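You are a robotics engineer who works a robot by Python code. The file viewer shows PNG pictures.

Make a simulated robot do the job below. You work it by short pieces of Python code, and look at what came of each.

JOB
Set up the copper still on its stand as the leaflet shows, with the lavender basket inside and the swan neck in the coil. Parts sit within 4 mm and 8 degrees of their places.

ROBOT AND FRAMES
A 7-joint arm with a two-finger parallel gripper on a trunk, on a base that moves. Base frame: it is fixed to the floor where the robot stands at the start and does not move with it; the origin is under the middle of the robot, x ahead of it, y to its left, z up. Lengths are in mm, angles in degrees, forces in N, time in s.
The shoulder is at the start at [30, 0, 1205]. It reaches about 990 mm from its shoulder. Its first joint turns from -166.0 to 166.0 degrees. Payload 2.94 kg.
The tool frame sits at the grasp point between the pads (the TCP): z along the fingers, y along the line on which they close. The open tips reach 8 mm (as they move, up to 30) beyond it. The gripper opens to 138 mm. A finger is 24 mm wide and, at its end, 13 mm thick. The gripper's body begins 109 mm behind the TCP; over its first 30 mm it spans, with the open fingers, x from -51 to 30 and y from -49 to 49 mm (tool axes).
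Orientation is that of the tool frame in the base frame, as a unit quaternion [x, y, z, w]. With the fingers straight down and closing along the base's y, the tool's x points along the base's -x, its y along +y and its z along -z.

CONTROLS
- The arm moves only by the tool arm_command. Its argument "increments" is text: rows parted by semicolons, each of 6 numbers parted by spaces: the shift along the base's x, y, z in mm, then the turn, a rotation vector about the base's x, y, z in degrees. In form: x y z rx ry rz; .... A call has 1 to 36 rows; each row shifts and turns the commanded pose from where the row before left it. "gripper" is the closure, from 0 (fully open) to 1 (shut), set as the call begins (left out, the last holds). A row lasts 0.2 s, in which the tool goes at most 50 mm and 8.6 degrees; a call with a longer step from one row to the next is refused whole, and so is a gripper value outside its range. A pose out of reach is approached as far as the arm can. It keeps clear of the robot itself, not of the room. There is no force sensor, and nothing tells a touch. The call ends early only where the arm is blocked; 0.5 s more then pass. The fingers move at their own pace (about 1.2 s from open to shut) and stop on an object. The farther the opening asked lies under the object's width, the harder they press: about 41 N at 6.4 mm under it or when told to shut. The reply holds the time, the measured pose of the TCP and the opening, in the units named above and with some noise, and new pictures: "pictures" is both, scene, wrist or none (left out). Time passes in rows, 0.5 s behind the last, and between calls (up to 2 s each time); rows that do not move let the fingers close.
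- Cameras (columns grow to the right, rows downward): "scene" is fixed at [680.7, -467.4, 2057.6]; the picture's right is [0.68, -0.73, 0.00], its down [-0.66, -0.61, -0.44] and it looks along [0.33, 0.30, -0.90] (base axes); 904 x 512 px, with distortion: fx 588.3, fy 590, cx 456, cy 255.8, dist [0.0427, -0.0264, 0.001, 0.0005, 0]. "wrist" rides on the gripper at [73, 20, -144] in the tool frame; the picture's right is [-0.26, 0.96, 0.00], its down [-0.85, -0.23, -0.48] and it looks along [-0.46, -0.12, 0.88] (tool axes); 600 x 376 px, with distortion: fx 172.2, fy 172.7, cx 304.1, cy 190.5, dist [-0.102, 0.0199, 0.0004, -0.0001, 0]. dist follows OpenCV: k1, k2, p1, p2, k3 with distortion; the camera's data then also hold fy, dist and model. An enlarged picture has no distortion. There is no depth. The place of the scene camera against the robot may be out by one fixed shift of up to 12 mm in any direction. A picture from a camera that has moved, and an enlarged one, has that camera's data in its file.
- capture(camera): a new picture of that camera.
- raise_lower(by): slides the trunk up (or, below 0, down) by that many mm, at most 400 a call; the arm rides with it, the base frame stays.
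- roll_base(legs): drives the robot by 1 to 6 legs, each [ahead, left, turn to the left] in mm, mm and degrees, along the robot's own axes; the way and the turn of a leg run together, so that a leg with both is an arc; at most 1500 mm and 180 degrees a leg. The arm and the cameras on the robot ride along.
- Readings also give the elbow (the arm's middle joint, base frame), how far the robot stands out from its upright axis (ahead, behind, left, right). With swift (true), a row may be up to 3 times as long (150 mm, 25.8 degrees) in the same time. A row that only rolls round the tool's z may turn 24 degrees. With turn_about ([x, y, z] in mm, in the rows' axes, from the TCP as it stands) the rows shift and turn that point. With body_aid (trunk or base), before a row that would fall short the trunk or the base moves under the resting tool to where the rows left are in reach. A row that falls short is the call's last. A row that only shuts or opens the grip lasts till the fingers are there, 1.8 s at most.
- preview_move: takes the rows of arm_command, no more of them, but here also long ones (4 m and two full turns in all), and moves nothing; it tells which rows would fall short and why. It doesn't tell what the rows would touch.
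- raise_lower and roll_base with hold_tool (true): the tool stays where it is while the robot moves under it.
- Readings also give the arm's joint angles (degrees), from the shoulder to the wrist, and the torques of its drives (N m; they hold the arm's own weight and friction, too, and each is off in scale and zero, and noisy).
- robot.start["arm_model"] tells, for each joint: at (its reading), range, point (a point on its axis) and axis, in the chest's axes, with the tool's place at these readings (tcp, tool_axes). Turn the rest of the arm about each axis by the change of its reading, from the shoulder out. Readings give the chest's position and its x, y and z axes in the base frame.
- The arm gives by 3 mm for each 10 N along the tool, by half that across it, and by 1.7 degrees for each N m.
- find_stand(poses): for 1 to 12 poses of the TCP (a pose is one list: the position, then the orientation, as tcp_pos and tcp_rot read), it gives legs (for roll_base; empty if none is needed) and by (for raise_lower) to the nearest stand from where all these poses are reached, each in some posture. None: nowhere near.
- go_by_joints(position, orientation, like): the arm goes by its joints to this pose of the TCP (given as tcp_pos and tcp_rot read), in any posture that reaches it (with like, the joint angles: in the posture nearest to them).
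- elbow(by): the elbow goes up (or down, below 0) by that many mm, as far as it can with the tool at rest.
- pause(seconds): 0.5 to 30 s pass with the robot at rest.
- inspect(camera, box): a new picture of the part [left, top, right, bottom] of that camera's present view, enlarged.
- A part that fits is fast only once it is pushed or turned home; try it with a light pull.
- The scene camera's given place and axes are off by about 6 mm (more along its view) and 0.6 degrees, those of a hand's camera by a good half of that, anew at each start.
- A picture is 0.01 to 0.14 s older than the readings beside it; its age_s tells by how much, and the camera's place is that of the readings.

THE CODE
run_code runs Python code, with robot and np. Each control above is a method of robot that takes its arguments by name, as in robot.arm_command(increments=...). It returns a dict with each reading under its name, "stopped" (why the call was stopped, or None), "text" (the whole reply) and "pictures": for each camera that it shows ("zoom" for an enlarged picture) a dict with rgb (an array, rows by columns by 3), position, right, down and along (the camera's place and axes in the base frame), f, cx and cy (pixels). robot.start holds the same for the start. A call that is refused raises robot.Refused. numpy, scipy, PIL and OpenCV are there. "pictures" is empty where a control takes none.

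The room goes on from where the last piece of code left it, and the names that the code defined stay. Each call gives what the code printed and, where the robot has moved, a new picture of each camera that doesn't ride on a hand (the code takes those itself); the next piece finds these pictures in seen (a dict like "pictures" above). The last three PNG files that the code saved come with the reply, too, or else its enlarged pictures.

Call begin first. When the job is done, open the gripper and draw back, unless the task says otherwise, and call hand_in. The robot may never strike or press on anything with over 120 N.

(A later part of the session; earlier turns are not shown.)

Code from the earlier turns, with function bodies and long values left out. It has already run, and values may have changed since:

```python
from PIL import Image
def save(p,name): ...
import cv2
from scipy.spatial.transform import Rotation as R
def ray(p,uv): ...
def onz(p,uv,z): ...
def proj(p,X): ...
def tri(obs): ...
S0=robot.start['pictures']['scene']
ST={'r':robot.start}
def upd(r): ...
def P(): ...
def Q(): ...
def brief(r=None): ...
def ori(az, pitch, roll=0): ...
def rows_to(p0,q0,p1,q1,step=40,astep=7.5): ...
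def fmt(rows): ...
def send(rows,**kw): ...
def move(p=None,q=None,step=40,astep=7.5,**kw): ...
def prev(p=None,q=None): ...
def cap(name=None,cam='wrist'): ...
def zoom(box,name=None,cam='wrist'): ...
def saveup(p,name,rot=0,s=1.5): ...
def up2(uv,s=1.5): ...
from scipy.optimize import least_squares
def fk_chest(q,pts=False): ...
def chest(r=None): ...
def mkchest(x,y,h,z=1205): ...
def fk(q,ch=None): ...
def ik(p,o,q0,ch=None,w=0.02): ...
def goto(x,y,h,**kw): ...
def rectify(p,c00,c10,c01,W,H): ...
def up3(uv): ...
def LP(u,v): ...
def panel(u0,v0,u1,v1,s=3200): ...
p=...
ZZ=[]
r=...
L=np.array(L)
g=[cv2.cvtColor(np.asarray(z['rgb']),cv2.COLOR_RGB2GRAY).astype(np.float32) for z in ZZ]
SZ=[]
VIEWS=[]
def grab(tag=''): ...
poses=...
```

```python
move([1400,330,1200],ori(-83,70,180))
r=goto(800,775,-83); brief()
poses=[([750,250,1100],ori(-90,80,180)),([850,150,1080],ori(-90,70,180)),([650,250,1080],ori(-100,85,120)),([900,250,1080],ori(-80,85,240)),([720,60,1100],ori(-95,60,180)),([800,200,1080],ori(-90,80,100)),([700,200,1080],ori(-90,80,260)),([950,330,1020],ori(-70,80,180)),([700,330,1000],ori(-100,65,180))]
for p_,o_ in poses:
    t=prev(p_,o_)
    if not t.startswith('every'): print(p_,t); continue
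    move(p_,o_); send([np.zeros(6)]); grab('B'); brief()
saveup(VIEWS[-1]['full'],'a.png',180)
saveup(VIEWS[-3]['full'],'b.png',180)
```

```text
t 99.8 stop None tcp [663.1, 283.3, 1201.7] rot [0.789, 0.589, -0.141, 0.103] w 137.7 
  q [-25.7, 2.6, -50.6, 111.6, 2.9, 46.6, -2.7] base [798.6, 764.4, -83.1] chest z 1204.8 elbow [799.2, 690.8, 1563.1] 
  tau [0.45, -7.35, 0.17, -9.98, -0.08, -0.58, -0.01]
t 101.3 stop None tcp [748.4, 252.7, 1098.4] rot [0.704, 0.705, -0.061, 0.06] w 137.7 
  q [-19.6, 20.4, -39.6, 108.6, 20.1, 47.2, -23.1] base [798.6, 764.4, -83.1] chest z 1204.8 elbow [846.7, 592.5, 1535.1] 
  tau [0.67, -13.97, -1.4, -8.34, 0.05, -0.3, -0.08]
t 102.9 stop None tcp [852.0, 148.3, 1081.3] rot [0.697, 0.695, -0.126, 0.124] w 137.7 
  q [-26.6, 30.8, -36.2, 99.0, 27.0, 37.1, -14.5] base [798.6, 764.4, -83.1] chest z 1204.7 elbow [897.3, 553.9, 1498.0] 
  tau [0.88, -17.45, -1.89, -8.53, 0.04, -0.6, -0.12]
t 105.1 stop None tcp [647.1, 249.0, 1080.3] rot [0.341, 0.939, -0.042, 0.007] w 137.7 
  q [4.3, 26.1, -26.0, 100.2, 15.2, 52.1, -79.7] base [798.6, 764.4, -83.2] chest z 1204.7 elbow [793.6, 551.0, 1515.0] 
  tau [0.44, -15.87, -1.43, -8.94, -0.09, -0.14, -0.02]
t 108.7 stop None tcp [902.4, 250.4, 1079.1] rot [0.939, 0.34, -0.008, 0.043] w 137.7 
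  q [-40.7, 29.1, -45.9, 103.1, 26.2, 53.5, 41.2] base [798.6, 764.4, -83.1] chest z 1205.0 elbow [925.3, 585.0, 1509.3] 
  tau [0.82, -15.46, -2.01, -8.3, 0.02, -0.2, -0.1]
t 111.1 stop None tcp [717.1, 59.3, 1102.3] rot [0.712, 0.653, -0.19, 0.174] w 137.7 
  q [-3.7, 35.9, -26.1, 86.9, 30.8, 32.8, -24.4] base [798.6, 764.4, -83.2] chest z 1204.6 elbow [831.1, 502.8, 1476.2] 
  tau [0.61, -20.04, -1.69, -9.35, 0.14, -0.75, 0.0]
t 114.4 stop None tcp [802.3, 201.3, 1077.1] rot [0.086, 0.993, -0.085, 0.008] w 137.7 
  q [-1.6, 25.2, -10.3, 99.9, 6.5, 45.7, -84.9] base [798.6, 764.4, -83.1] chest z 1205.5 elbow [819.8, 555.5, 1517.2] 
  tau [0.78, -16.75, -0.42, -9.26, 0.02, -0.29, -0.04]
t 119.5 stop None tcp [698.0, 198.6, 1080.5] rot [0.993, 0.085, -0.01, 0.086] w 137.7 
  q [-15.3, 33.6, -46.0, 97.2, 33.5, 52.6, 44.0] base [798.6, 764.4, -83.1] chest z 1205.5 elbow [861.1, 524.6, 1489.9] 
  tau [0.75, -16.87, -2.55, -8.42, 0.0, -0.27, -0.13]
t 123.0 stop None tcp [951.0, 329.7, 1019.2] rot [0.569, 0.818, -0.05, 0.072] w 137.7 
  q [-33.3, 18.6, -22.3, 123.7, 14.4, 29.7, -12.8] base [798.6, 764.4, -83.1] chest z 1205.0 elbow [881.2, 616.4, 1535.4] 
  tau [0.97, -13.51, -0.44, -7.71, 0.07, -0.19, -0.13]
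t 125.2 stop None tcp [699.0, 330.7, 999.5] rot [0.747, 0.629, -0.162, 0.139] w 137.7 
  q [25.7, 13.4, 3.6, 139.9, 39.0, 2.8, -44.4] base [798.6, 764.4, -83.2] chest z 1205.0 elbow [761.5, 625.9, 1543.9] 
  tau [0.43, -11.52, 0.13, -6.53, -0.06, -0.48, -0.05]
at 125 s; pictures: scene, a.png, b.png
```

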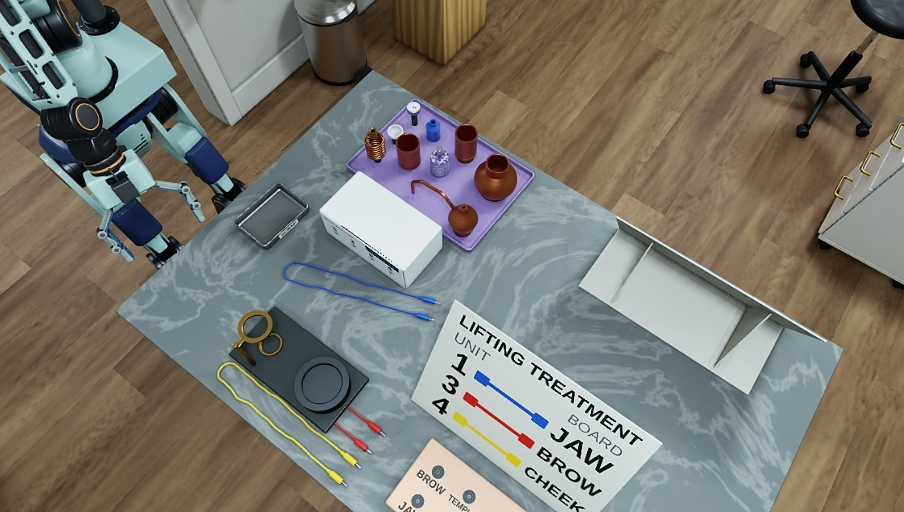

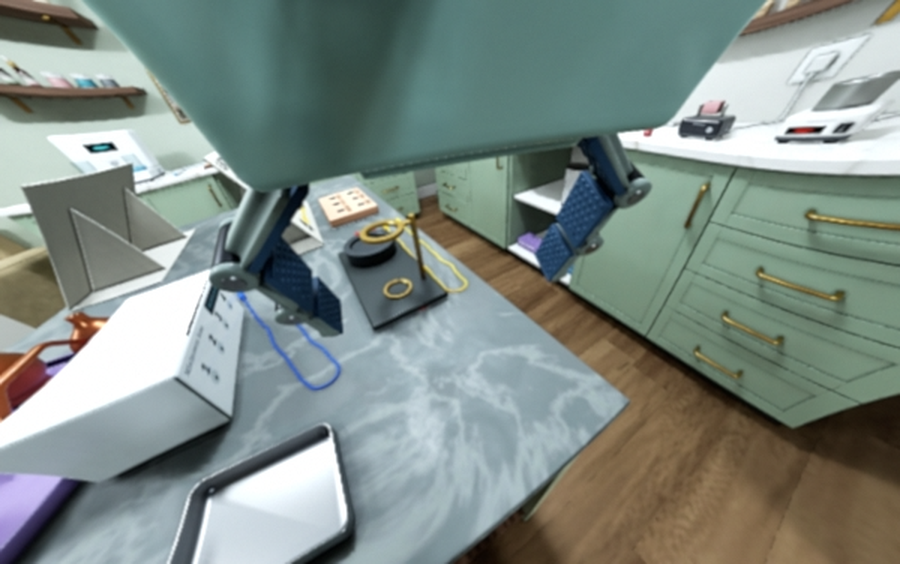

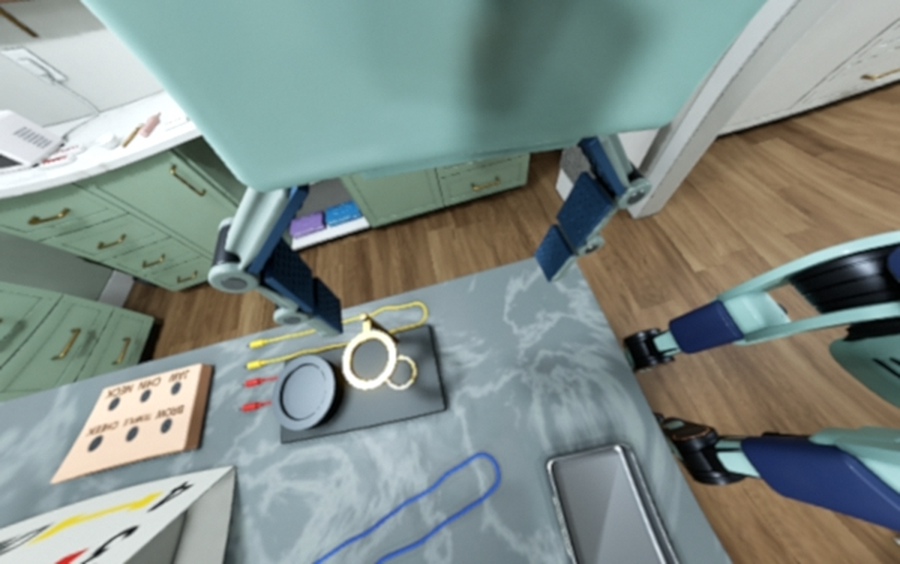

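```python
CAL={'wrist':np.zeros(6),'scene':np.zeros(6),'zt':800.}
def camR(p):
    M=np.stack([p['right'],p['down'],p['along']],1).astype(float); U,_,Vt=np.linalg.svd(M); return U@Vt
def which(p): return 'scene' if abs(p['position'][2]-2057.6)<1 else 'wrist'
def fx(p,d=None):
    if p.get('fixed'): return p
    d=CAL[which(p)] if d is None else d
    M=camR(p); M2=M@R.from_rotvec(np.radians(d[3:6])).as_matrix()
    q=dict(p); q['position']=np.array(p['position'])+M@d[:3]; q['right'],q['down'],q['along']=M2.T; q['fixed']=True
    return q
X0,X1,Y0,Y1=500,1550,-450,540
def ortho(p,z,res=1.0,box=None):
    x0,x1,y0,y1=box or (X0,X1,Y0,Y1)
    xs,ys=np.meshgrid(np.arange(x0,x1,res),np.arange(y0,y1,res))
    X=np.stack([xs,ys,np.full_like(xs,z,dtype=float)],-1).reshape(-1,3)
    uv=proj(p,X).reshape(xs.shape+(2,)).astype(np.float32)
    dep=((X-p['position'])@p['along']).reshape(xs.shape)
    H,W=p['rgb'].shape[:2]
    m=(dep>20)&(uv[...,0]>1)&(uv[...,0]<W-2)&(uv[...,1]>1)&(uv[...,1]<H-2)
    return cv2.remap(np.asarray(p['rgb']),uv[...,0],uv[...,1],cv2.INTER_LINEAR),m
def mosaic():
    acc=0;w=0
    for z in SZ:
        o,m=ortho(fx(z),CAL['zt']); acc=acc+o*m[...,None].astype(float); w=w+m
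    return (acc/np.maximum(w,1)[...,None]).astype(np.uint8),w>0
REF,RM=mosaic()
Image.fromarray(REF).save('a.png')
o,m=ortho(fx(VIEWS[8]['z'][0]),800); o2,m2=ortho(fx(VIEWS[8]['z'][1]),800)
Image.fromarray(np.where(m[...,None],o,o2*m2[...,None])).save('b.png')
print(len(VIEWS))
```

```text
16
at 125 s; pictures: a.png, b.png
```

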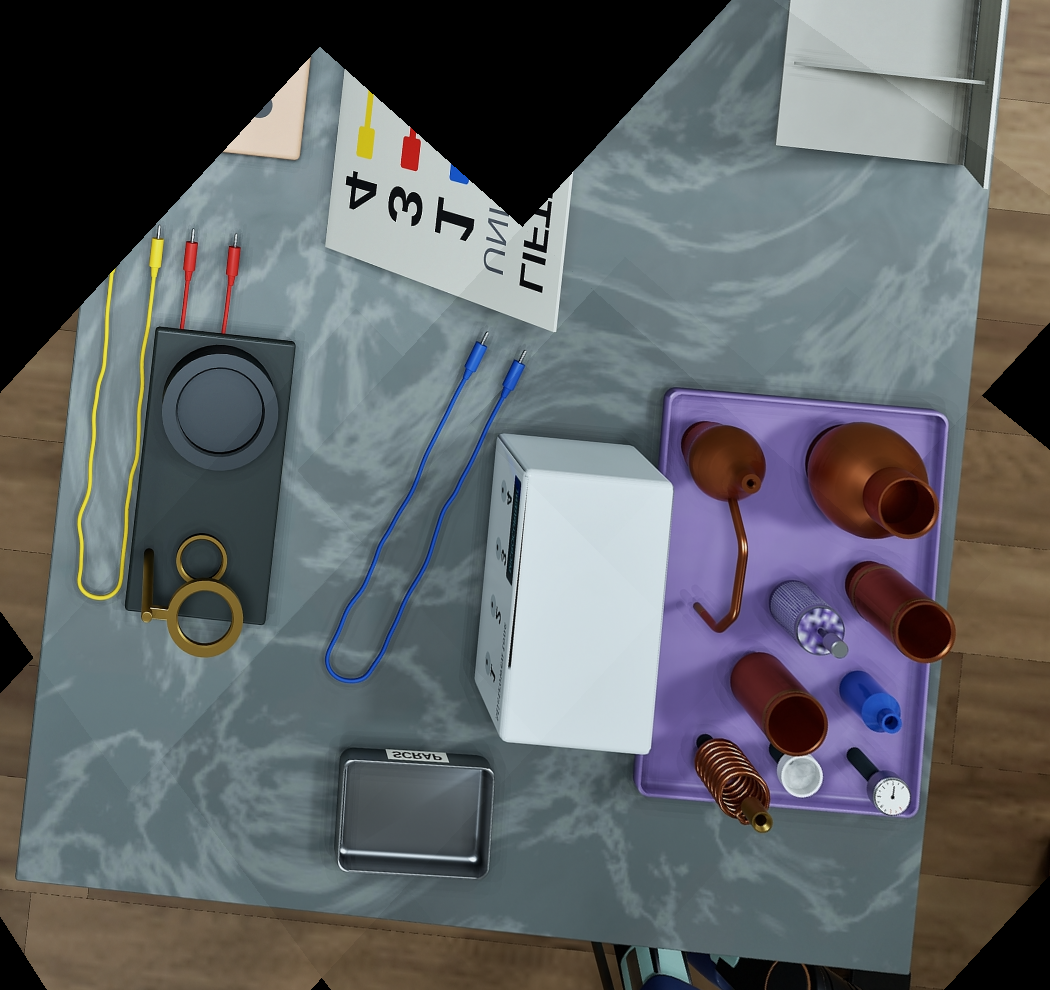

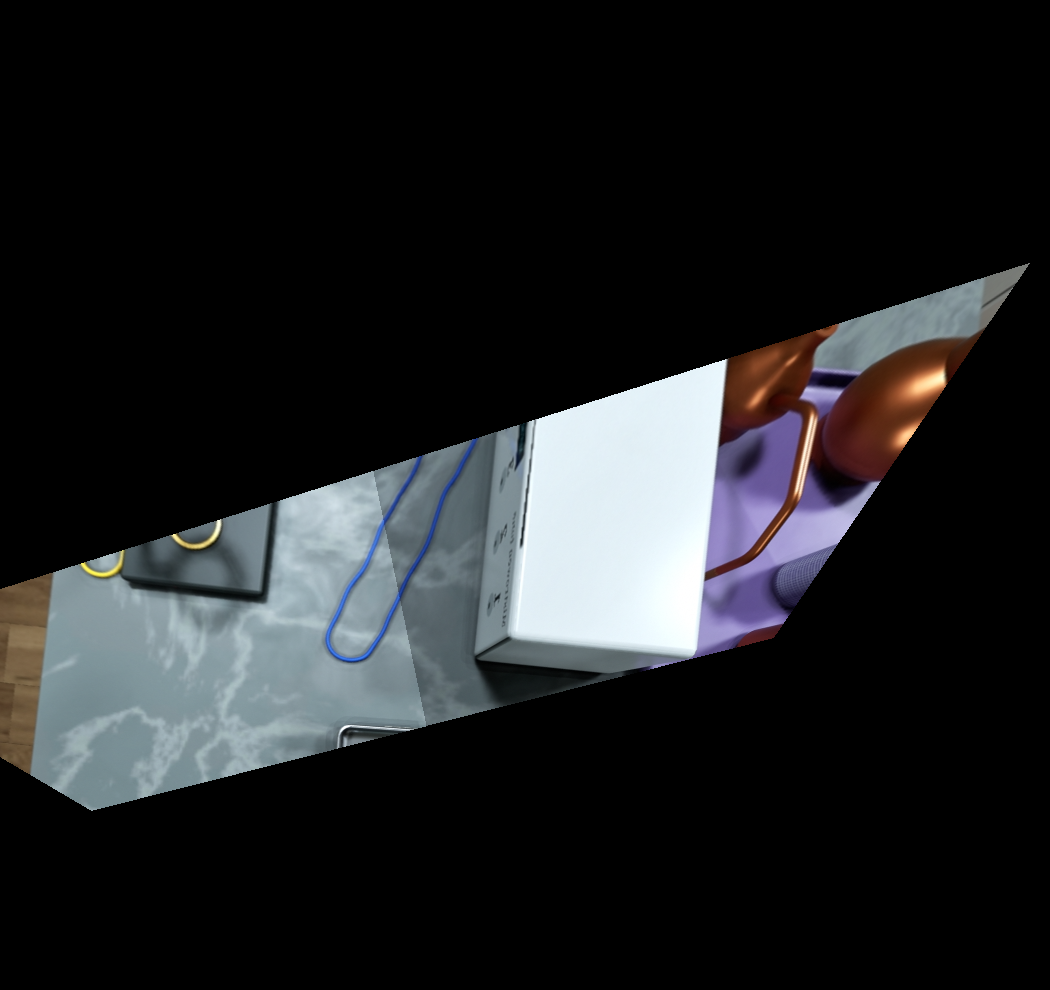

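```python
def hp(o):
    g=cv2.cvtColor(o,cv2.COLOR_RGB2GRAY).astype(np.float32)
    g=np.log(g+10)
    return cv2.GaussianBlur(g,(0,0),1.3)-cv2.GaussianBlur(g,(0,0),9)
def marble_mask():
    m=np.zeros(REF.shape[:2],np.uint8)
    cv2.fillPoly(m,[np.array([(90,310),(330,60),(600,140),(770,20),(770,160),(975,195),(905,965),(22,872)])],1)
    for poly in [[(70,210),(250,210),(305,330),(275,665),(70,665)],[(320,40),(585,40),(565,345),(320,255)],[(470,425),(660,425),(660,380),(965,400),(965,670),(925,830),(780,845),(625,805),(465,750)],[(328,738),(503,745),(500,888),(326,885)],[(470,325),(535,345),(370,690),(315,680)],[(215,50),(320,50),(310,170),(215,170)]]:
        cv2.fillPoly(m,[np.array(poly)],0)
    return (m>0)&RM
MM0=marble_mask(); REF0=REF.copy(); S_nom=fx(SZ[0],np.zeros(6))
# anchor points: rays of the scene camera
Hs=20
gr=hp(REF0); cand=[]
for y in range(Hs,REF0.shape[0]-Hs,22):
    for x in range(Hs,REF0.shape[1]-Hs,22):
        if MM0[y-Hs:y+Hs+1,x-Hs:x+Hs+1].all():
            t=gr[y-Hs:y+Hs+1,x-Hs:x+Hs+1]; gx,gy=np.gradient(t)
            ev=np.linalg.eigvalsh([[np.mean(gx*gx),np.mean(gx*gy)],[np.mean(gx*gy),np.mean(gy*gy)]])
            if ev[0]>1.2e-5: cand.append([x+X0,y+Y0,800.])
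cand=np.array(cand); print(len(cand))
Ms=camR(S_nom); ANCH=(cand-S_nom['position'])@Ms; ANCH/=ANCH[:,2:3]
def anchors(ds,zt,slope=(0,0)):
    s=fx(SZ[0],ds); M=np.stack([s['right'],s['down'],s['along']],1); v=ANCH@M.T; o=s['position']
    n=np.array([-slope[0],-slope[1],1.]); c=np.array([1000,100,zt])
    return o+v*(((c-o)@n)/(v@n))[:,None]
def match(p,search,thr=0.7):
    A=anchors(CAL['scene'],CAL['zt']); pf=fx(p); o,m=ortho(pf,CAL['zt']); g=hp(o); out=[]
    for i,a in enumerate(A):
        x=int(round(a[0]-X0));y=int(round(a[1]-Y0)); s=Hs+search
        if x<s or y<s or x+s+1>g.shape[1] or y+s+1>g.shape[0]: continue
        if not m[y-Hs-4:y+Hs+5,x-Hs-4:x+Hs+5].all(): continue
        d=a-pf['position']; 
        if -d[2]/np.linalg.norm(d)<0.45: continue
        c=cv2.matchTemplate(g[y-s:y+s+1,x-s:x+s+1],GR[y-Hs:y+Hs+1,x-Hs:x+Hs+1],cv2.TM_CCOEFF_NORMED)
        j,k=np.unravel_index(c.argmax(),c.shape)
        if c[j,k]<thr or j in(0,2*search) or k in (0,2*search): continue
        pt=c[j-1:j+2,k-1:k+2]; gx=(pt[1,2]-pt[1,0])/2; gy=(pt[2,1]-pt[0,1])/2
        Hh=np.array([[pt[1,2]-2*pt[1,1]+pt[1,0],(pt[2,2]+pt[0,0]-pt[0,2]-pt[2,0])/4],[0,pt[2,1]-2*pt[1,1]+pt[0,1]]]);Hh[1,0]=Hh[0,1]
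        dd=-np.linalg.solve(Hh,[gx,gy])
        if np.abs(dd).max()>1.2: continue
        X=a+[k-search+dd[0],j-search+dd[1],0]
        v=(X-pf['position'])@camR(pf); out.append((i,v/np.linalg.norm(v)))
    return out
GR=hp(REF)
def allmatch(search,thr=0.7):
    OB=[]
    for vi,v in enumerate(VIEWS):
        for p in [v['full']]+v['z']:
            for i,d in match(p,search,thr): OB.append((vi,i,d,0.6 if p is v['full'] else 1.0))
    return OB
def solve(OB,perview=False):
    vi=np.array([o[0] for o in OB]);ai=np.array([o[1] for o in OB]);D=np.array([o[2] for o in OB]);Wt=np.array([o[3] for o in OB])
    Ms_=np.array([camR(v['full']) for v in VIEWS]);Ps=np.array([v['full']['position'] for v in VIEWS]);n=len(VIEWS)
    def f(x):
        A=anchors(x[6:12],x[12])[ai]
        M=Ms_@R.from_rotvec(np.radians(x[3:6])).as_matrix(); Pp=Ps+Ms_@x[:3]
        pri=[x[:3]/30,x[6:9]/100]
        if perview:
            e=x[13:].reshape(n,6); Pp=Pp+e[:,:3]; M=R.from_rotvec(np.radians(e[:,3:])).as_matrix()@M; pri+=[(e[:,:3]/0.5).ravel(),(e[:,3:]/0.08).ravel()]
        v=np.einsum('nij,nj->ni',M[vi],D); X=Pp[vi]+v*((x[12]-Pp[vi,2])/v[:,2])[:,None]
        return np.concatenate([((X-A)[:,:2]*Wt[:,None]).ravel()]+pri)
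    x0=np.r_[CAL['wrist'],CAL['scene'],CAL['zt'],np.zeros(6*n if perview else 0)]
    s=least_squares(f,x0,loss='soft_l1',f_scale=0.7,x_scale='jac')
    res=s.fun[:2*len(OB)].reshape(-1,2)
    CAL['wrist']=s.x[:6];CAL['scene']=s.x[6:12];CAL['zt']=s.x[12]
    print(len(OB),'median',np.median(np.linalg.norm(res,axis=1)),CAL)
    return s,res,vi
OB=allmatch(32,0.72); s,res,vi=solve(OB)
for it in range(2):
    REF,RM=mosaic(); GR=hp(REF); OB=allmatch(6,0.75); s,res,vi=solve(OB)
for k in range(len(VIEWS)):
    if (vi==k).any(): print(k,(vi==k).sum(),np.median(res[vi==k],0),np.median(np.abs(res[vi==k]),0))
```

```text
263
3271 median 0.883653451779796 {'wrist': array([ 1.48,  1.21, -0.52, -0.06,  0.1 , -0.25]), 'scene': array([ 0.7 ,  6.33, -5.96, -0.03,  0.58, -0.85]), 'zt': np.float64(796.6877433083807)}
3248 median 0.8531989220392937 {'wrist': array([ 1.54,  1.25, -0.55, -0.05,  0.09, -0.25]), 'scene': array([ 0.96,  6.3 , -5.98, -0.03,  0.57, -0.85]), 'zt': np.float64(796.6263371921629)}
code21:17: RuntimeWarning: overflow encountered in cast
  uv=proj(p,X).reshape(xs.shape+(2,)).astype(np.float32)
3246 median 0.8525707398346071 {'wrist': array([ 1.54,  1.26, -0.56, -0.05,  0.09, -0.25]), 'scene': array([ 0.92,  6.27, -5.98, -0.04,  0.58, -0.85]), 'zt': np.float64(796.6464759440744)}
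0 228 [-0.16 -0.17] [0.29 0.45]
1 198 [0.14 0.47] [0.38 0.73]
2 226 [-0.11  0.04] [0.4  0.27]
3 265 [0.07 0.32] [0.7  0.45]
4 130 [0.36 0.25] [0.48 0.47]
5 116 [-0.59  0.01] [0.68 0.17]
6 186 [0.43 0.22] [0.54 0.41]
7 262 [-0.51  0.71] [0.51 0.71]
8 175 [-0.37 -0.65] [0.43 0.7 ]
9 261 [ 0.41 -0.08] [0.56 0.26]
10 187 [0.06 0.22] [0.45 0.43]
11 141 [-0.02  0.66] [0.49 0.69]
12 210 [-0.74 -0.28] [0.74 0.34]
13 227 [-0.49 -0.23] [0.58 0.3 ]
14 272 [0.75 0.26] [0.76 0.37]
15 162 [0.63 0.01] [0.66 0.37]
at 125 s; pictures: none, as the robot has not moved
```

```python
import warnings; warnings.filterwarnings('ignore')
CAL0={k:np.copy(v) for k,v in CAL.items()}
s,res,vi=solve(OB,True)
e=s.x[13:].reshape(-1,6)
for k in range(len(VIEWS)): print(k,e[k],np.median(np.abs(res[vi==k]),0))
Wt=np.array([o[3] for o in OB]); print(np.median(np.linalg.norm(res[Wt<1],axis=1))/0.6,np.median(np.linalg.norm(res[Wt==1],axis=1)))
import matplotlib; matplotlib.use('Agg'); import matplotlib.pyplot as plt
A=anchors(CAL['scene'],CAL['zt']); ai=np.array([o[1] for o in OB])
fig,ax=plt.subplots(2,2,figsize=(14,11))
for a_,k in zip(ax.ravel(),[3,7,10,14]):
    for w,c in [(0.6,'r'),(1,'b')]:
        m=(vi==k)&(Wt==w); a_.quiver(A[ai[m],0],A[ai[m],1],res[m,0]/w,res[m,1]/w,color=c,angles='xy',scale_units='xy',scale=1/20)
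    a_.plot(*VIEWS[k]['full']['position'][:2],'ko');a_.set_aspect('equal')
plt.tight_layout();plt.savefig('a.png',dpi=80)
```

```text
3246 median 0.5591973456138699 {'wrist': array([ 2.34,  1.88, -0.43, -0.01,  0.02, -0.21]), 'scene': array([ 0.47,  4.15, -2.76, -0.07,  0.57, -0.79]), 'zt': np.float64(798.4276347503757)}
0 [-1.24  0.37 -0.54 -0.04 -0.03 -0.  ] [0.19 0.41]
1 [-0.14 -0.45  0.24  0.04  0.04  0.04] [0.29 0.47]
2 [ 0.34  0.17 -0.03 -0.07  0.03 -0.02] [0.4  0.23]
3 [ 0.04 -0.15  0.55  0.01  0.02  0.09] [0.49 0.37]
4 [-0.26 -0.27  0.32 -0.01  0.07 -0.03] [0.3  0.52]
5 [-0.07 -0.1  -0.22 -0.05  0.01  0.03] [0.43 0.2 ]
6 [-0.19  0.11  0.38 -0.05  0.05 -0.02] [0.59 0.48]
7 [ 0.12 -0.23  0.21 -0.01 -0.19  0.02] [0.21 0.39]
8 [-0.13  1.13  0.1   0.06 -0.15 -0.04] [0.25 0.38]
9 [-0.22  0.1  -0.4   0.07 -0.1  -0.11] [0.52 0.22]
10 [ 0.2  -0.35 -0.05  0.05 -0.07 -0.03] [0.35 0.46]
11 [ 0.83 -0.11 -0.17  0.07 -0.07 -0.12] [0.44 0.64]
12 [ 0.74  0.28  0.01 -0.01 -0.11  0.13] [0.44 0.2 ]
13 [ 1.18  0.45  0.44  0.09 -0.14  0.01] [0.35 0.21]
14 [-0.7  -0.37 -0.42 -0.02  0.02  0.01] [0.28 0.32]
15 [-0.02  0.1  -0.69 -0.02  0.01  0.07] [0.16 0.38]
0.9940947138940885 0.5119187936528649
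Traceback (most recent call last):
  File "code23", line 8, in <module>
    import matplotlib; matplotlib.use('Agg'); import matplotlib.pyplot as plt
    ^^^^^^^^^^^^^^^^^
ModuleNotFoundError: No module named 'matplotlib'
at 125 s; pictures: none, as the robot has not moved
```

```python
def allmatch2(search,thr=0.75):
    OB=[]
    for vi_,v in enumerate(VIEWS):
        for k,p in enumerate([v['full']]+v['z']):
            for i,d in match(p,search,thr): OB.append((vi_,i,d,0.6 if k==0 else 1.0,k))
    return OB
OB=allmatch2(6)
def solve2(OB,use,perview=True,sp=0.4,sr=0.06):
    OB=[o for o in OB if o[4] in use]
    vi=np.array([o[0] for o in OB]);ai=np.array([o[1] for o in OB]);D=np.array([o[2] for o in OB]);Wt=np.array([o[3] for o in OB]);kk=np.array([o[4] for o in OB])
    D=D/D[:,2:3]
    Ms_=np.array([camR(v['full']) for v in VIEWS]);Ps=np.array([v['full']['position'] for v in VIEWS]);n=len(VIEWS)
    def f(x):
        A=anchors(x[6:12],x[12])[ai]
        M=Ms_@R.from_rotvec(np.radians(x[3:6])).as_matrix(); Pp=Ps+Ms_@x[:3]
        pri=[x[:3]/30,x[6:9]/100,x[13:24]/10]
        D2=D.copy(); r2=(D[:,:2]**2).sum(1)
        D2[:,:2]*=1+x[13:15]/100+(x[15]/100*r2)[:,None]
        off=np.zeros((4,2));off[0]=x[16:18];off[2]=x[18:20];off[3]=x[20:22]; D2[:,:2]+=off[kk]/172
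        D2[kk==0,:2]*=1+x[22:24]/100
        if perview:
            e=x[24:].reshape(n,6); Pp=Pp+e[:,:3]; M=R.from_rotvec(np.radians(e[:,3:])).as_matrix()@M; pri+=[(e[:,:3]/sp).ravel()*.5,(e[:,3:]/sr).ravel()*.5]
        v=np.einsum('nij,nj->ni',M[vi],D2); X=Pp[vi]+v*((x[12]-Pp[vi,2])/v[:,2])[:,None]
        return np.concatenate([((X-A)[:,:2]*Wt[:,None]).ravel()]+pri)
    x0=np.r_[CAL['wrist'],CAL['scene'],CAL['zt'],np.zeros(11),np.zeros(6*n if perview else 0)]
    s=least_squares(f,x0,loss='soft_l1',f_scale=0.5,x_scale='jac')
    res=s.fun[:2*len(OB)].reshape(-1,2)
    print(len(OB),'median',[np.median(np.linalg.norm(res[kk==k],axis=1)).round(2) for k in use],'\n w',s.x[:6],'s',s.x[6:12],'zt',s.x[12],'\n intr',s.x[13:24])
    return s
s=solve2(OB,[0,1,2,3]); print(s.x[24:].reshape(-1,6))
s=solve2(OB,[1,2,3]); 
s=solve2(OB,[0,1,2,3],False)
print([ (z['f'],z['cx'],z['cy'],z['rgb'].shape) for z in VIEWS[0]['z']])
```

```text
3174 median [np.float64(0.25), np.float64(0.17), np.float64(0.2), np.float64(0.22)] 
 w [ 2.02  2.01 -1.26  0.02  0.01 -0.19] s [-0.47  2.78 -0.74 -0.12  0.58 -0.73] zt 798.7476355457806 
 intr [-0.01 -0.08  0.02  0.35  0.5  -0.04  0.01 -0.01  0.07 -0.01  0.04]
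[[-1.13  0.64 -0.34 -0.07 -0.06 -0.02]
 [-0.03 -0.22  0.29 -0.    0.03  0.02]
 [ 0.47 -0.2  -0.17 -0.02  0.05 -0.05]
 [-0.14  0.21  0.36 -0.04 -0.    0.1 ]
 [-0.31 -0.09  0.46 -0.06  0.03 -0.02]
 [-0.13 -0.15 -0.09 -0.04 -0.02  0.01]
 [-0.   -0.15  0.49 -0.03  0.05  0.  ]
 [ 0.57 -0.28  0.35 -0.01 -0.06  0.03]
 [ 0.17  0.81 -0.24  0.04 -0.03 -0.01]
 [-0.46  0.44 -0.43  0.05 -0.02 -0.09]
 [ 0.12 -0.95  0.17  0.12 -0.04 -0.01]
 [ 0.49 -0.52 -0.28  0.03 -0.05 -0.12]
 [ 1.09  0.53  0.08 -0.02  0.01  0.06]
 [ 0.59  0.44  0.42  0.06 -0.1   0.02]
 [-0.9  -0.6  -0.46  0.02  0.03  0.  ]
 [-0.67  0.21 -0.93 -0.07  0.03  0.09]]
1385 median [np.float64(0.17), np.float64(0.21), np.float64(0.22)] 
 w [ 2.03  1.89 -1.11  0.02  0.01 -0.2 ] s [-0.48  2.62 -1.71 -0.14  0.59 -0.74] zt 798.3015352403587 
 intr [ 0.01 -0.06  0.04  0.    0.   -0.08  0.02 -0.02  0.07 -0.   -0.  ]
3174 median [np.float64(0.6), np.float64(0.86), np.float64(0.91), np.float64(0.83)] 
 w [ 1.43  0.57 -0.25  0.01  0.06 -0.24] s [ 0.41  4.7  -1.02 -0.08  0.57 -0.79] zt 796.6142238053025 
 intr [ 0.04 -0.18 -0.02  0.41  0.65  0.03  0.17  0.08  0.25 -0.04  0.08]
[(393.4, 573.6, 497.3, (377, 600, 3)), (394.4, 46.4, 497.6, (377, 600, 3)), (440.0, 311.9, 220.6, (377, 600, 3))]
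at 125 s; pictures: none, as the robot has not moved
```

```python
s=solve2(OB,[0,1,2,3])
CAL['wrist']=s.x[:6].copy();CAL['scene']=s.x[6:12].copy();CAL['zt']=float(s.x[12])
E=s.x[24:].reshape(-1,6)
REF,RM=mosaic(); GR=hp(REF)
def fx(p,d=None,e=None):
    if p.get('fixed'): return p
    d=CAL[which(p)] if d is None else d
    M=camR(p); M2=M@R.from_rotvec(np.radians(d[3:6])).as_matrix()
    q=dict(p); q['position']=np.array(p['position'])+M@d[:3]
    if e is not None: q['position']=q['position']+e[:3]; M2=R.from_rotvec(np.radians(e[3:])).as_matrix()@M2
    if 'dist' in p: q['cx']=p['cx']-0.4;q['cy']=p['cy']-0.45
    q['right'],q['down'],q['along']=M2.T; q['fixed']=True
    return q
for v,e in zip(VIEWS,E): v['fz']=[fx(z,e=e) for z in v['z']]; v['ff']=fx(v['full'],e=e)
def circ(c,r,n=90,a0=0,a1=360):
    t=np.radians(np.linspace(a0,a1,n)); return np.stack([c[0]+r*np.cos(t),c[1]+r*np.sin(t),np.full(n,float(c[2]))],1)
def inview(p,X,m=5):
    uv=proj(p,X);H,W=p['rgb'].shape[:2]
    return bool(((np.atleast_2d(X)-p['position'])@p['along']>10).all() and (uv[:,0]>m).all() and (uv[:,0]<W-m).all() and (uv[:,1]>m).all() and (uv[:,1]<H-m).all())
def look(p,c,half,N=400,up=(0,0,1)):
    # virtual pinhole picture aimed at c, upright, half = half-size in mm at c
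    c=np.array(c,float);o=np.array(p['position']);a=c-o;d=np.linalg.norm(a);a/=d
    rt=np.cross(a,up);rt/=np.linalg.norm(rt);dn=np.cross(a,rt);f=N/2*d/half
    u,v=np.meshgrid(np.arange(N)-(N-1)/2,np.arange(N)-(N-1)/2)
    X=o+100*(a+u[...,None]/f*rt+v[...,None]/f*dn)
    uv=proj(p,X.reshape(-1,3)).reshape(N,N,2).astype(np.float32)
    return {'rgb':cv2.remap(np.asarray(p['rgb']),uv[...,0],uv[...,1],cv2.INTER_CUBIC),'position':o,'right':rt,'down':dn,'along':a,'f':f,'cx':(N-1)/2,'cy':(N-1)/2,'fixed':True}
def draw(p,curves,col=(0,255,0)):
    im=np.ascontiguousarray(p['rgb']).copy()
    for cv_ in curves:
        uv=proj(p,cv_)
        if len(uv)==1: cv2.drawMarker(im,tuple(int(round(x)) for x in uv[0]),(255,0,0),cv2.MARKER_CROSS,9,1)
        else: cv2.polylines(im,[np.round(uv*16).astype(np.int32)],False,col,1,cv2.LINE_AA,4)
    return im
def tile(ims,name,nc=3):
    h=max(i.shape[0] for i in ims);w=max(i.shape[1] for i in ims);nr=(len(ims)+nc-1)//nc
    T=np.zeros((nr*h,nc*w,3),np.uint8)
    for k,i in enumerate(ims): T[k//nc*h:k//nc*h+i.shape[0],k%nc*w:k%nc*w+i.shape[1]]=i
    Image.fromarray(T).save(name)
def zat(c,half,cam='wrist',raw=False):
    # enlarged picture round the point c
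    if cam=='scene': full=fx(S0)
    else: full=fx(cap())
    c=np.array(c,float);a=c-full['position'];a/=np.linalg.norm(a);rt=np.cross(a,full['down']);rt/=np.linalg.norm(rt);dn=np.cross(a,rt)
    uv=proj(full,[c+half*(np.cos(t)*rt+np.sin(t)*dn) for t in np.linspace(0,6.28,16)])
    H,W=full['rgb'].shape[:2];lo=np.maximum(uv.min(0),0);hi=np.minimum(uv.max(0),[W,H])
    z=zoom([lo[0],lo[1],hi[0],hi[1]],cam=cam)
    return z if raw else fx(z)
ZS_stand=zat([700,110,870],90,'scene'); ZS_hob=zat([720,-60,840],80,'scene')
zw=zat([700,90,870],120)
a=look(ZS_stand,[700,100,870],85,600);b=look(zw,[700,90,870],100,600)
tile([a['rgb'],b['rgb']],'a.png',2)
```

```text
3174 median [np.float64(0.25), np.float64(0.17), np.float64(0.2), np.float64(0.22)] 
 w [ 2.02  2.01 -1.26  0.02  0.01 -0.19] s [-0.47  2.78 -0.74 -0.12  0.58 -0.73] zt 798.7476355457806 
 intr [-0.01 -0.08  0.02  0.35  0.5  -0.04  0.01 -0.01  0.07 -0.01  0.04]
at 125 s; pictures: a.png
```

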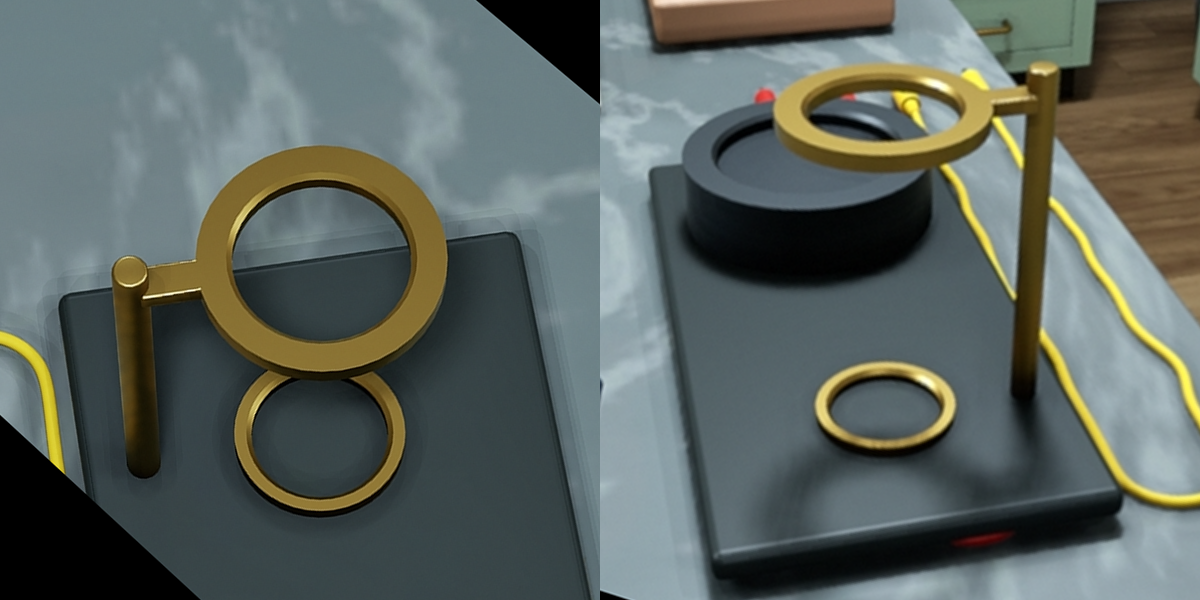

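```python
from scipy.ndimage import map_coordinates
def edges(p,c,r,w=3.0,a0=0,a1=360,n=120,minq=6):
    # strongest colour edge along the picture normal of the projected circle, within w mm
    C=circ(c,r,n,a0,a1);uv=proj(p,C);T=np.gradient(uv,axis=0);T/=np.linalg.norm(T,axis=1)[:,None]+1e-9;Nn=np.stack([T[:,1],-T[:,0]],1)
    sc=p['f']/((C-p['position'])@p['along']).mean();W=max(2.0,w*sc);s=np.arange(-W,W+.01,0.25)
    im=cv2.GaussianBlur(np.asarray(p['rgb']).astype(np.float32),(0,0),0.8)
    pts=uv[:,None,:]+s[None,:,None]*Nn[:,None,:]
    val=np.stack([map_coordinates(im[...,k],[pts[...,1],pts[...,0]],order=3,mode='nearest') for k in range(3)],-1)
    g=np.linalg.norm(np.gradient(val,axis=1),axis=2)*4
    j=g.argmax(1);H,Wd=im.shape[:2]
    ok=(j>0)&(j<len(s)-1)&(g.max(1)>minq)&(uv[:,0]>3)&(uv[:,0]<Wd-4)&(uv[:,1]>3)&(uv[:,1]<H-4)
    return np.linspace(a0,a1,n)[ok],pts[np.arange(n),j][ok],Nn[ok],sc
def fitcirc(ps,c,r,ws=(2,1,0.7),fixz=False,fixr=False,arc=None,verb=True):
    x=np.r_[c,r].astype(float);x00=x.copy()
    for w in ws:
        D=[]
        for p in ps:
            a0,a1=0,360
            if arc:
                az=np.degrees(np.arctan2(p['position'][1]-x[1],p['position'][0]-x[0]))
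                a0,a1=az+arc[0],az+arc[1]
            D.append(edges(p,x[:3],x[3],w,a0,a1))
        def f(x):
            o=[]
            for p,(t,pt,Nn,sc) in zip(ps,D):
                if len(t)==0: continue
                t=np.radians(t);uv=proj(p,np.stack([x[0]+x[3]*np.cos(t),x[1]+x[3]*np.sin(t),np.full(len(t),x[2])],1))
                o.append(((uv-pt)*Nn).sum(1)/sc)
            return np.concatenate(o+[[(x[2]-x00[2])*(100 if fixz else 0.01),(x[3]-x00[3])*(100 if fixr else 0.01)]])
        s=least_squares(f,x,loss='cauchy',f_scale=0.25);x=s.x
    if verb: print('circle',x,'n',len(s.fun),'med',np.median(np.abs(s.fun)).round(2))
    return x
def allviews(X,tag=None):
    out=[]
    for v in VIEWS:
        for z in v['fz']:
            if inview(z,X) and not (v['z'][2]['f']==z['f'] and False): out.append(z);break
    return out
c_up=tri([(a,(322,255)),(b,(282,108))]);c_lo=tri([(a,(320,430)),(b,(285,402))]);post=tri([(a,(129,270)),(b,(443,67))]);print(c_up,c_lo,post)
vs=allviews(circ(c_up[0],36));print(len(vs))
UP=fitcirc(vs+[ZS_stand,zw],c_up[0],34,ws=(3,2,1,.7),arc=(100,260))
vs2=allviews(circ(c_lo[0],26))
LO=fitcirc(vs2+[ZS_stand,zw],c_lo[0],24,ws=(3,2,1,.7))
tile([draw(look(p,UP[:3],50,300),[circ(UP,UP[3])]) for p in vs+[ZS_stand,zw]],'a.png',4)
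tile([draw(look(p,LO[:3],40,300),[circ(LO,LO[3])]) for p in vs2+[ZS_stand,zw]],'b.png',4)
```

```text
(array([704.93,  81.52, 935.82]), [0.4213468068481705, 0.42134680684803255]) (array([704.75,  81.26, 820.88]), [0.5086249517484355, 0.508624951748263]) (array([653.16,  74.98, 944.2 ]), [0.43565954091915865, 0.43565954091919745])
7
circle [703.73  80.42 935.63  34.26] n 862 med 0.19
circle [703.75  80.62 819.66  25.34] n 1206 med 0.22
at 125 s; pictures: a.png, b.png
```

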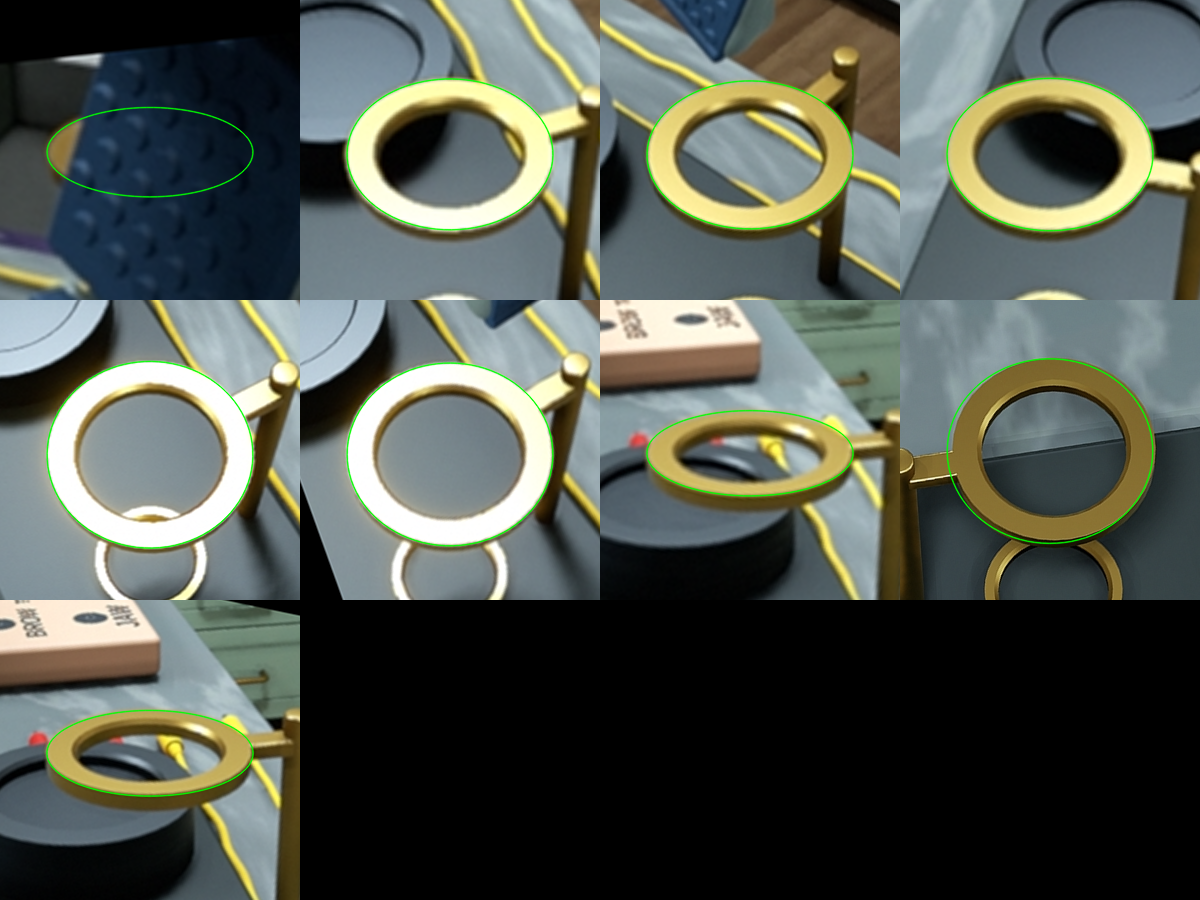

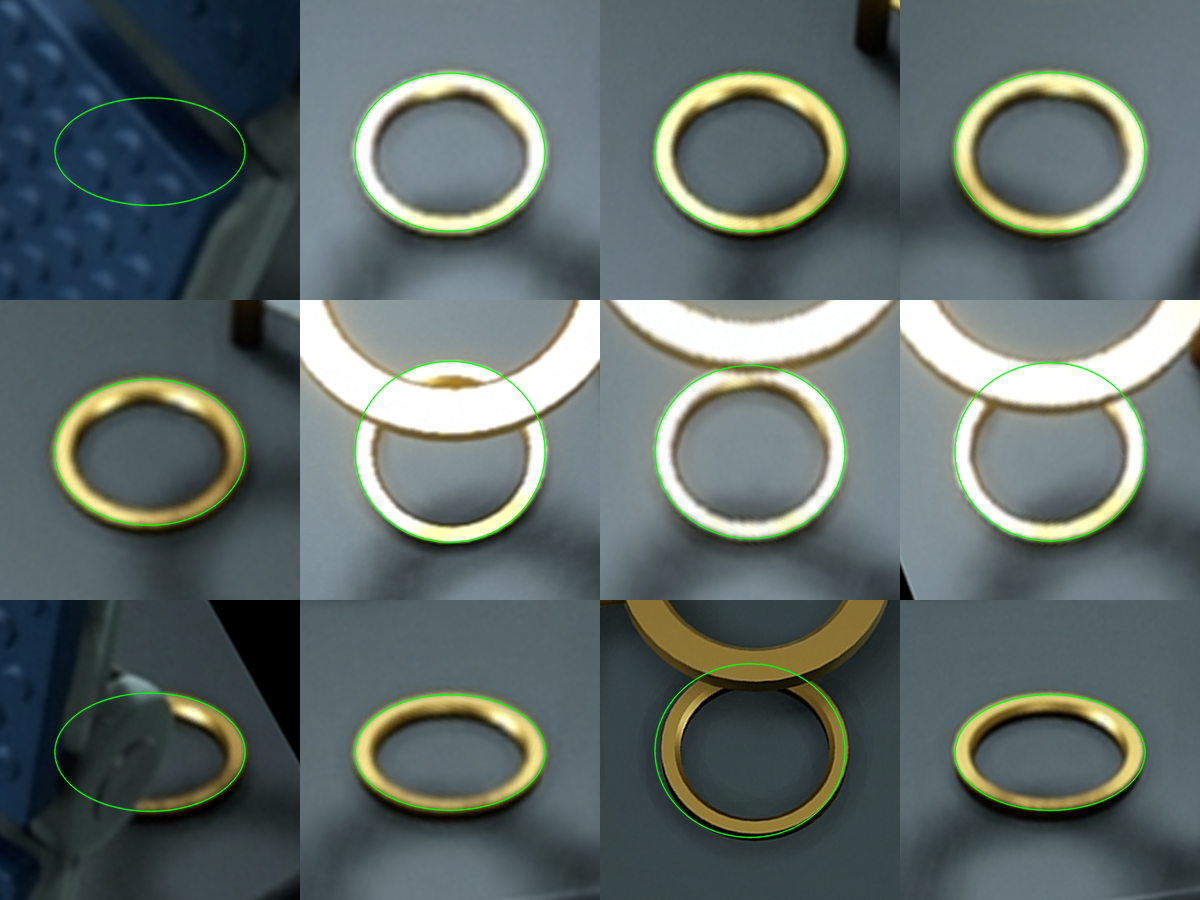

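```python
for it in range(2):
    REF,RM=mosaic(); GR=hp(REF); OB=allmatch2(6); s=solve2(OB,[0,1,2,3])
    CAL['wrist']=s.x[:6].copy();CAL['scene']=s.x[6:12].copy();CAL['zt']=float(s.x[12])
E=s.x[24:].reshape(-1,6); REF,RM=mosaic(); GR=hp(REF)
for v,e in zip(VIEWS,E): v['fz']=[fx(z,e=e) for z in v['z']]; v['ff']=fx(v['full'],e=e)
ZS_stand=zat([700,110,870],90,'scene'); ZS_hob=zat([720,-60,840],80,'scene')
vs=allviews(circ(UP,36))[1:]
UP=fitcirc(vs+[ZS_stand],UP[:3],34,arc=(100,260)); 
print('scene only'); fitcirc([ZS_stand],UP[:3],34,arc=(100,260),fixz=True)
vs2=allviews(circ(LO,26))[1:]
LO=fitcirc(vs2+[ZS_stand],LO[:3],25)
print('scene only'); fitcirc([ZS_stand],LO[:3],25,fixz=True)
hc=onz(fx(S0),(322,383),848);print(hc)
vs3=allviews(circ(hc,56))
tile([draw(look(p,hc,70,300),[circ(hc,55)]) for p in vs3+[ZS_hob]],'a.png',4)
```

```text
3247 median [np.float64(0.25), np.float64(0.16), np.float64(0.21), np.float64(0.23)] 
 w [ 2.15  1.65 -1.75 -0.01 -0.01 -0.19] s [ 0.08  4.54 -5.32 -0.07  0.59 -0.78] zt 798.6528713250575 
 intr [-0.13 -0.23  0.02 -0.07  0.04 -0.02  0.01 -0.01  0.05  0.    0.08]
3247 median [np.float64(0.25), np.float64(0.17), np.float64(0.21), np.float64(0.23)] 
 w [ 2.15  1.73 -1.73 -0.01 -0.01 -0.19] s [ 0.05  4.53 -5.41 -0.07  0.59 -0.78] zt 798.7329597841531 
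 intr [-0.11 -0.21  0.01 -0.08  0.04 -0.03  0.01 -0.02  0.06 -0.    0.08]
circle [703.64  80.22 935.68  34.  ] n 798 med 0.17
scene only
circle [703.54  80.23 935.68  33.93] n 122 med 0.04
circle [703.72  80.72 819.69  25.36] n 1085 med 0.24
scene only
circle [703.59  80.28 819.69  24.96] n 100 med 0.0
[722.49 -75.97 848.  ]
at 125 s; pictures: a.png
```

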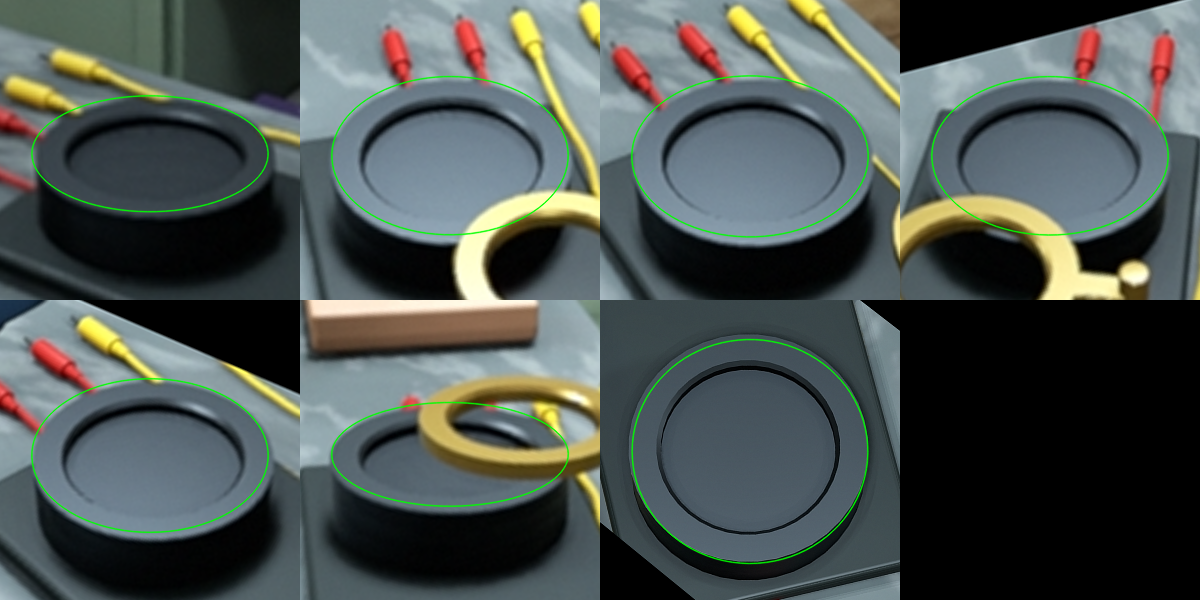

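```python
HOB=fitcirc(vs3+[ZS_hob],[722,-74.5,845],56,ws=(2,1.5,1,.7))
fitcirc([ZS_hob],HOB[:3],56,fixz=True)
print(np.hypot(*(HOB[:2]-UP[:2])),np.degrees(np.arctan2(*(UP[:2]-HOB[:2])[::-1])))
def prof(p,c,z,az,r0,r1,N=None):
    rr=np.arange(r0,r1,0.25);X=np.stack([c[0]+rr*np.cos(np.radians(az)),c[1]+rr*np.sin(np.radians(az)),np.full(len(rr),z)],1);uv=proj(p,X)
    g=np.asarray(p['rgb']).astype(float).mean(2);v=map_coordinates(g,[uv[:,1],uv[:,0]],order=1);d=np.abs(np.gradient(v))
    return [(float(rr[i]),int(np.gradient(v)[i]*4)) for i in range(1,len(rr)-1) if d[i]>d[i-1] and d[i]>=d[i+1] and d[i]>1]
for az in (0,180,90,270): print('hob',az,prof(ZS_hob,HOB,HOB[2],az,35,60))
for az in (0,180,90,270): print('up',az,prof(ZS_stand,UP,UP[2],az,18,37))
for az in (0,180,90,270): print('lo',az,prof(ZS_stand,UP,LO[2],az,15,28))
b=look(fx(zw) ,[703.6,80.25,875],75,800)
AX=np.array([703.6,80.25])
Image.fromarray(draw(b,[circ([*AX,935.7],34),circ([*AX,929.7],34,a0=0,a1=180),circ([*AX,819.7],25),circ([*AX,815.7],25,a0=0,a1=180),circ(HOB,56),circ([*HOB[:2],815.7],56,a0=0,a1=180)])).save('a.png')
```

```text
circle [722.08 -73.52 846.3   56.06] n 759 med 0.28
circle [721.95 -73.6  846.3   55.94] n 122 med 0.07
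154.8381961307607 96.83942498054685
hob 0 [(40.25, -121), (40.75, 28), (42.75, 130), (55.75, -100), (56.5, 14), (57.25, 9), (58.0, 10)]
hob 180 [(35.5, -4), (37.25, -4), (40.25, -17), (41.0, -47), (43.0, 89), (43.75, -6), (56.0, -66), (56.75, 6)]
hob 90 [(38.0, -133), (39.0, 4), (40.25, 72), (42.75, 68), (55.75, -59), (56.5, 9), (57.25, 10), (58.25, 4)]
hob 270 [(37.0, -4), (41.75, -118), (43.0, 142), (43.75, -7), (49.25, 4), (56.0, -175), (56.75, 10)]
up 0 [(19.0, -4), (19.75, -7), (24.0, 59), (25.75, 72), (33.75, -124), (34.5, 20)]
up 180 [(18.5, -5), (19.0, -6), (20.0, -8), (21.0, 10), (24.75, -5), (25.75, 43), (33.25, -7), (34.0, 87), (34.75, 18), (35.25, 48), (36.25, -87)]
up 90 [(20.5, 14), (21.25, -180), (22.75, -12), (23.5, 193), (25.75, -25), (34.0, 55)]
up 270 [(20.0, -4), (22.0, -4), (22.75, -6), (24.25, -13), (24.75, 30), (25.75, 99), (33.25, 25), (34.0, -156), (34.75, 6)]
lo 0 [(18.25, -6), (19.5, -20), (20.0, 38), (21.5, 108), (24.25, 15), (25.0, -114), (25.75, 13)]
lo 180 [(17.75, -4), (19.25, -11), (20.0, 72), (21.5, 70), (25.0, -142)]
lo 90 [(16.5, -25), (18.75, -10), (19.5, 139)]
lo 270 [(19.5, -4), (20.75, -61), (21.25, 163), (22.0, -24), (25.0, -168), (26.25, -9), (27.0, 88)]
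at 125 s; pictures: a.png
```

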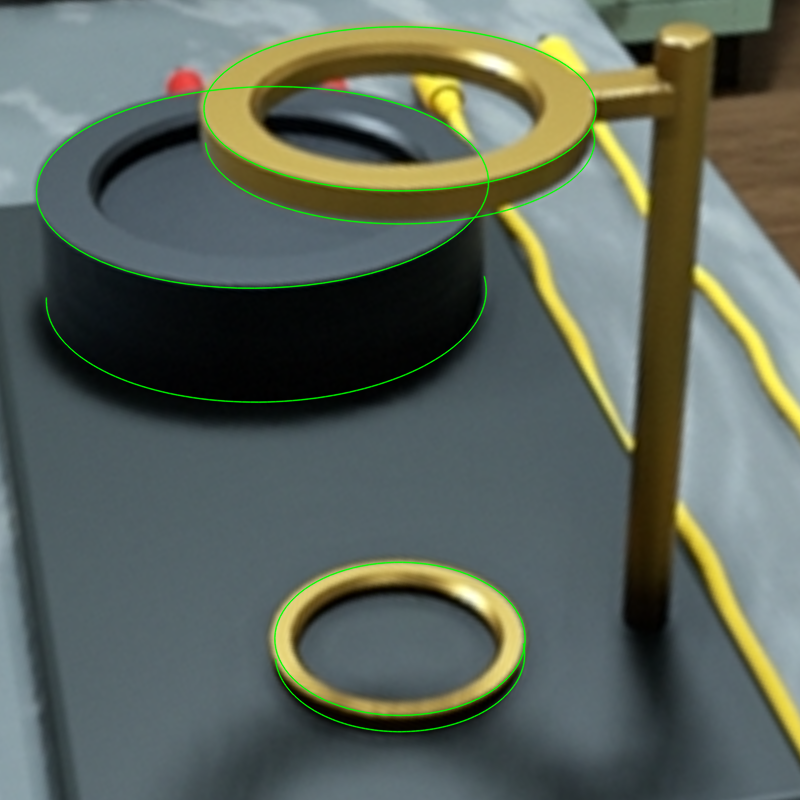

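```python
AX=np.array([703.6,80.25]);HB=np.array([722.0,-73.6]);SAZ=96.84
init={'bottle':((433,122),870),'funnel':((395,131),865),'therm':((414,106),880),'coil':((373,130),920),'cup':((408,141),890),'basket':((440,149),885),'column':((466,131),900),'pot':((498,161),920),'head':((464,207),900)}
SP={};G={}
for k,(uv,z) in init.items():
    c=onz(fx(S0),uv,z);G[k]=c
    SP[k]=zat([c[0],c[1],(z+800)/2],75,'scene'); print(k,c,len(allviews([c])))
tile([look(SP[k],[G[k][0],G[k][1],(G[k][2]+800)/2],70,400)['rgb'] for k in init],'a.png',3)
```

```text
bottle [1352.79  215.81  870.  ] 7
funnel [1268.92  267.98  865.  ] 7
therm [1350.11  280.32  880.  ] 6
coil [1207.12  274.07  920.  ] 7
cup [1257.34  207.95  890.  ] 7
basket [1296.96  137.54  885.  ] 7
column [1371.98  120.94  900.  ] 7
pot [1347.84   -2.77  920.  ] 5
head [1210.03  -22.24  900.  ] 8
at 125 s; pictures: a.png
```

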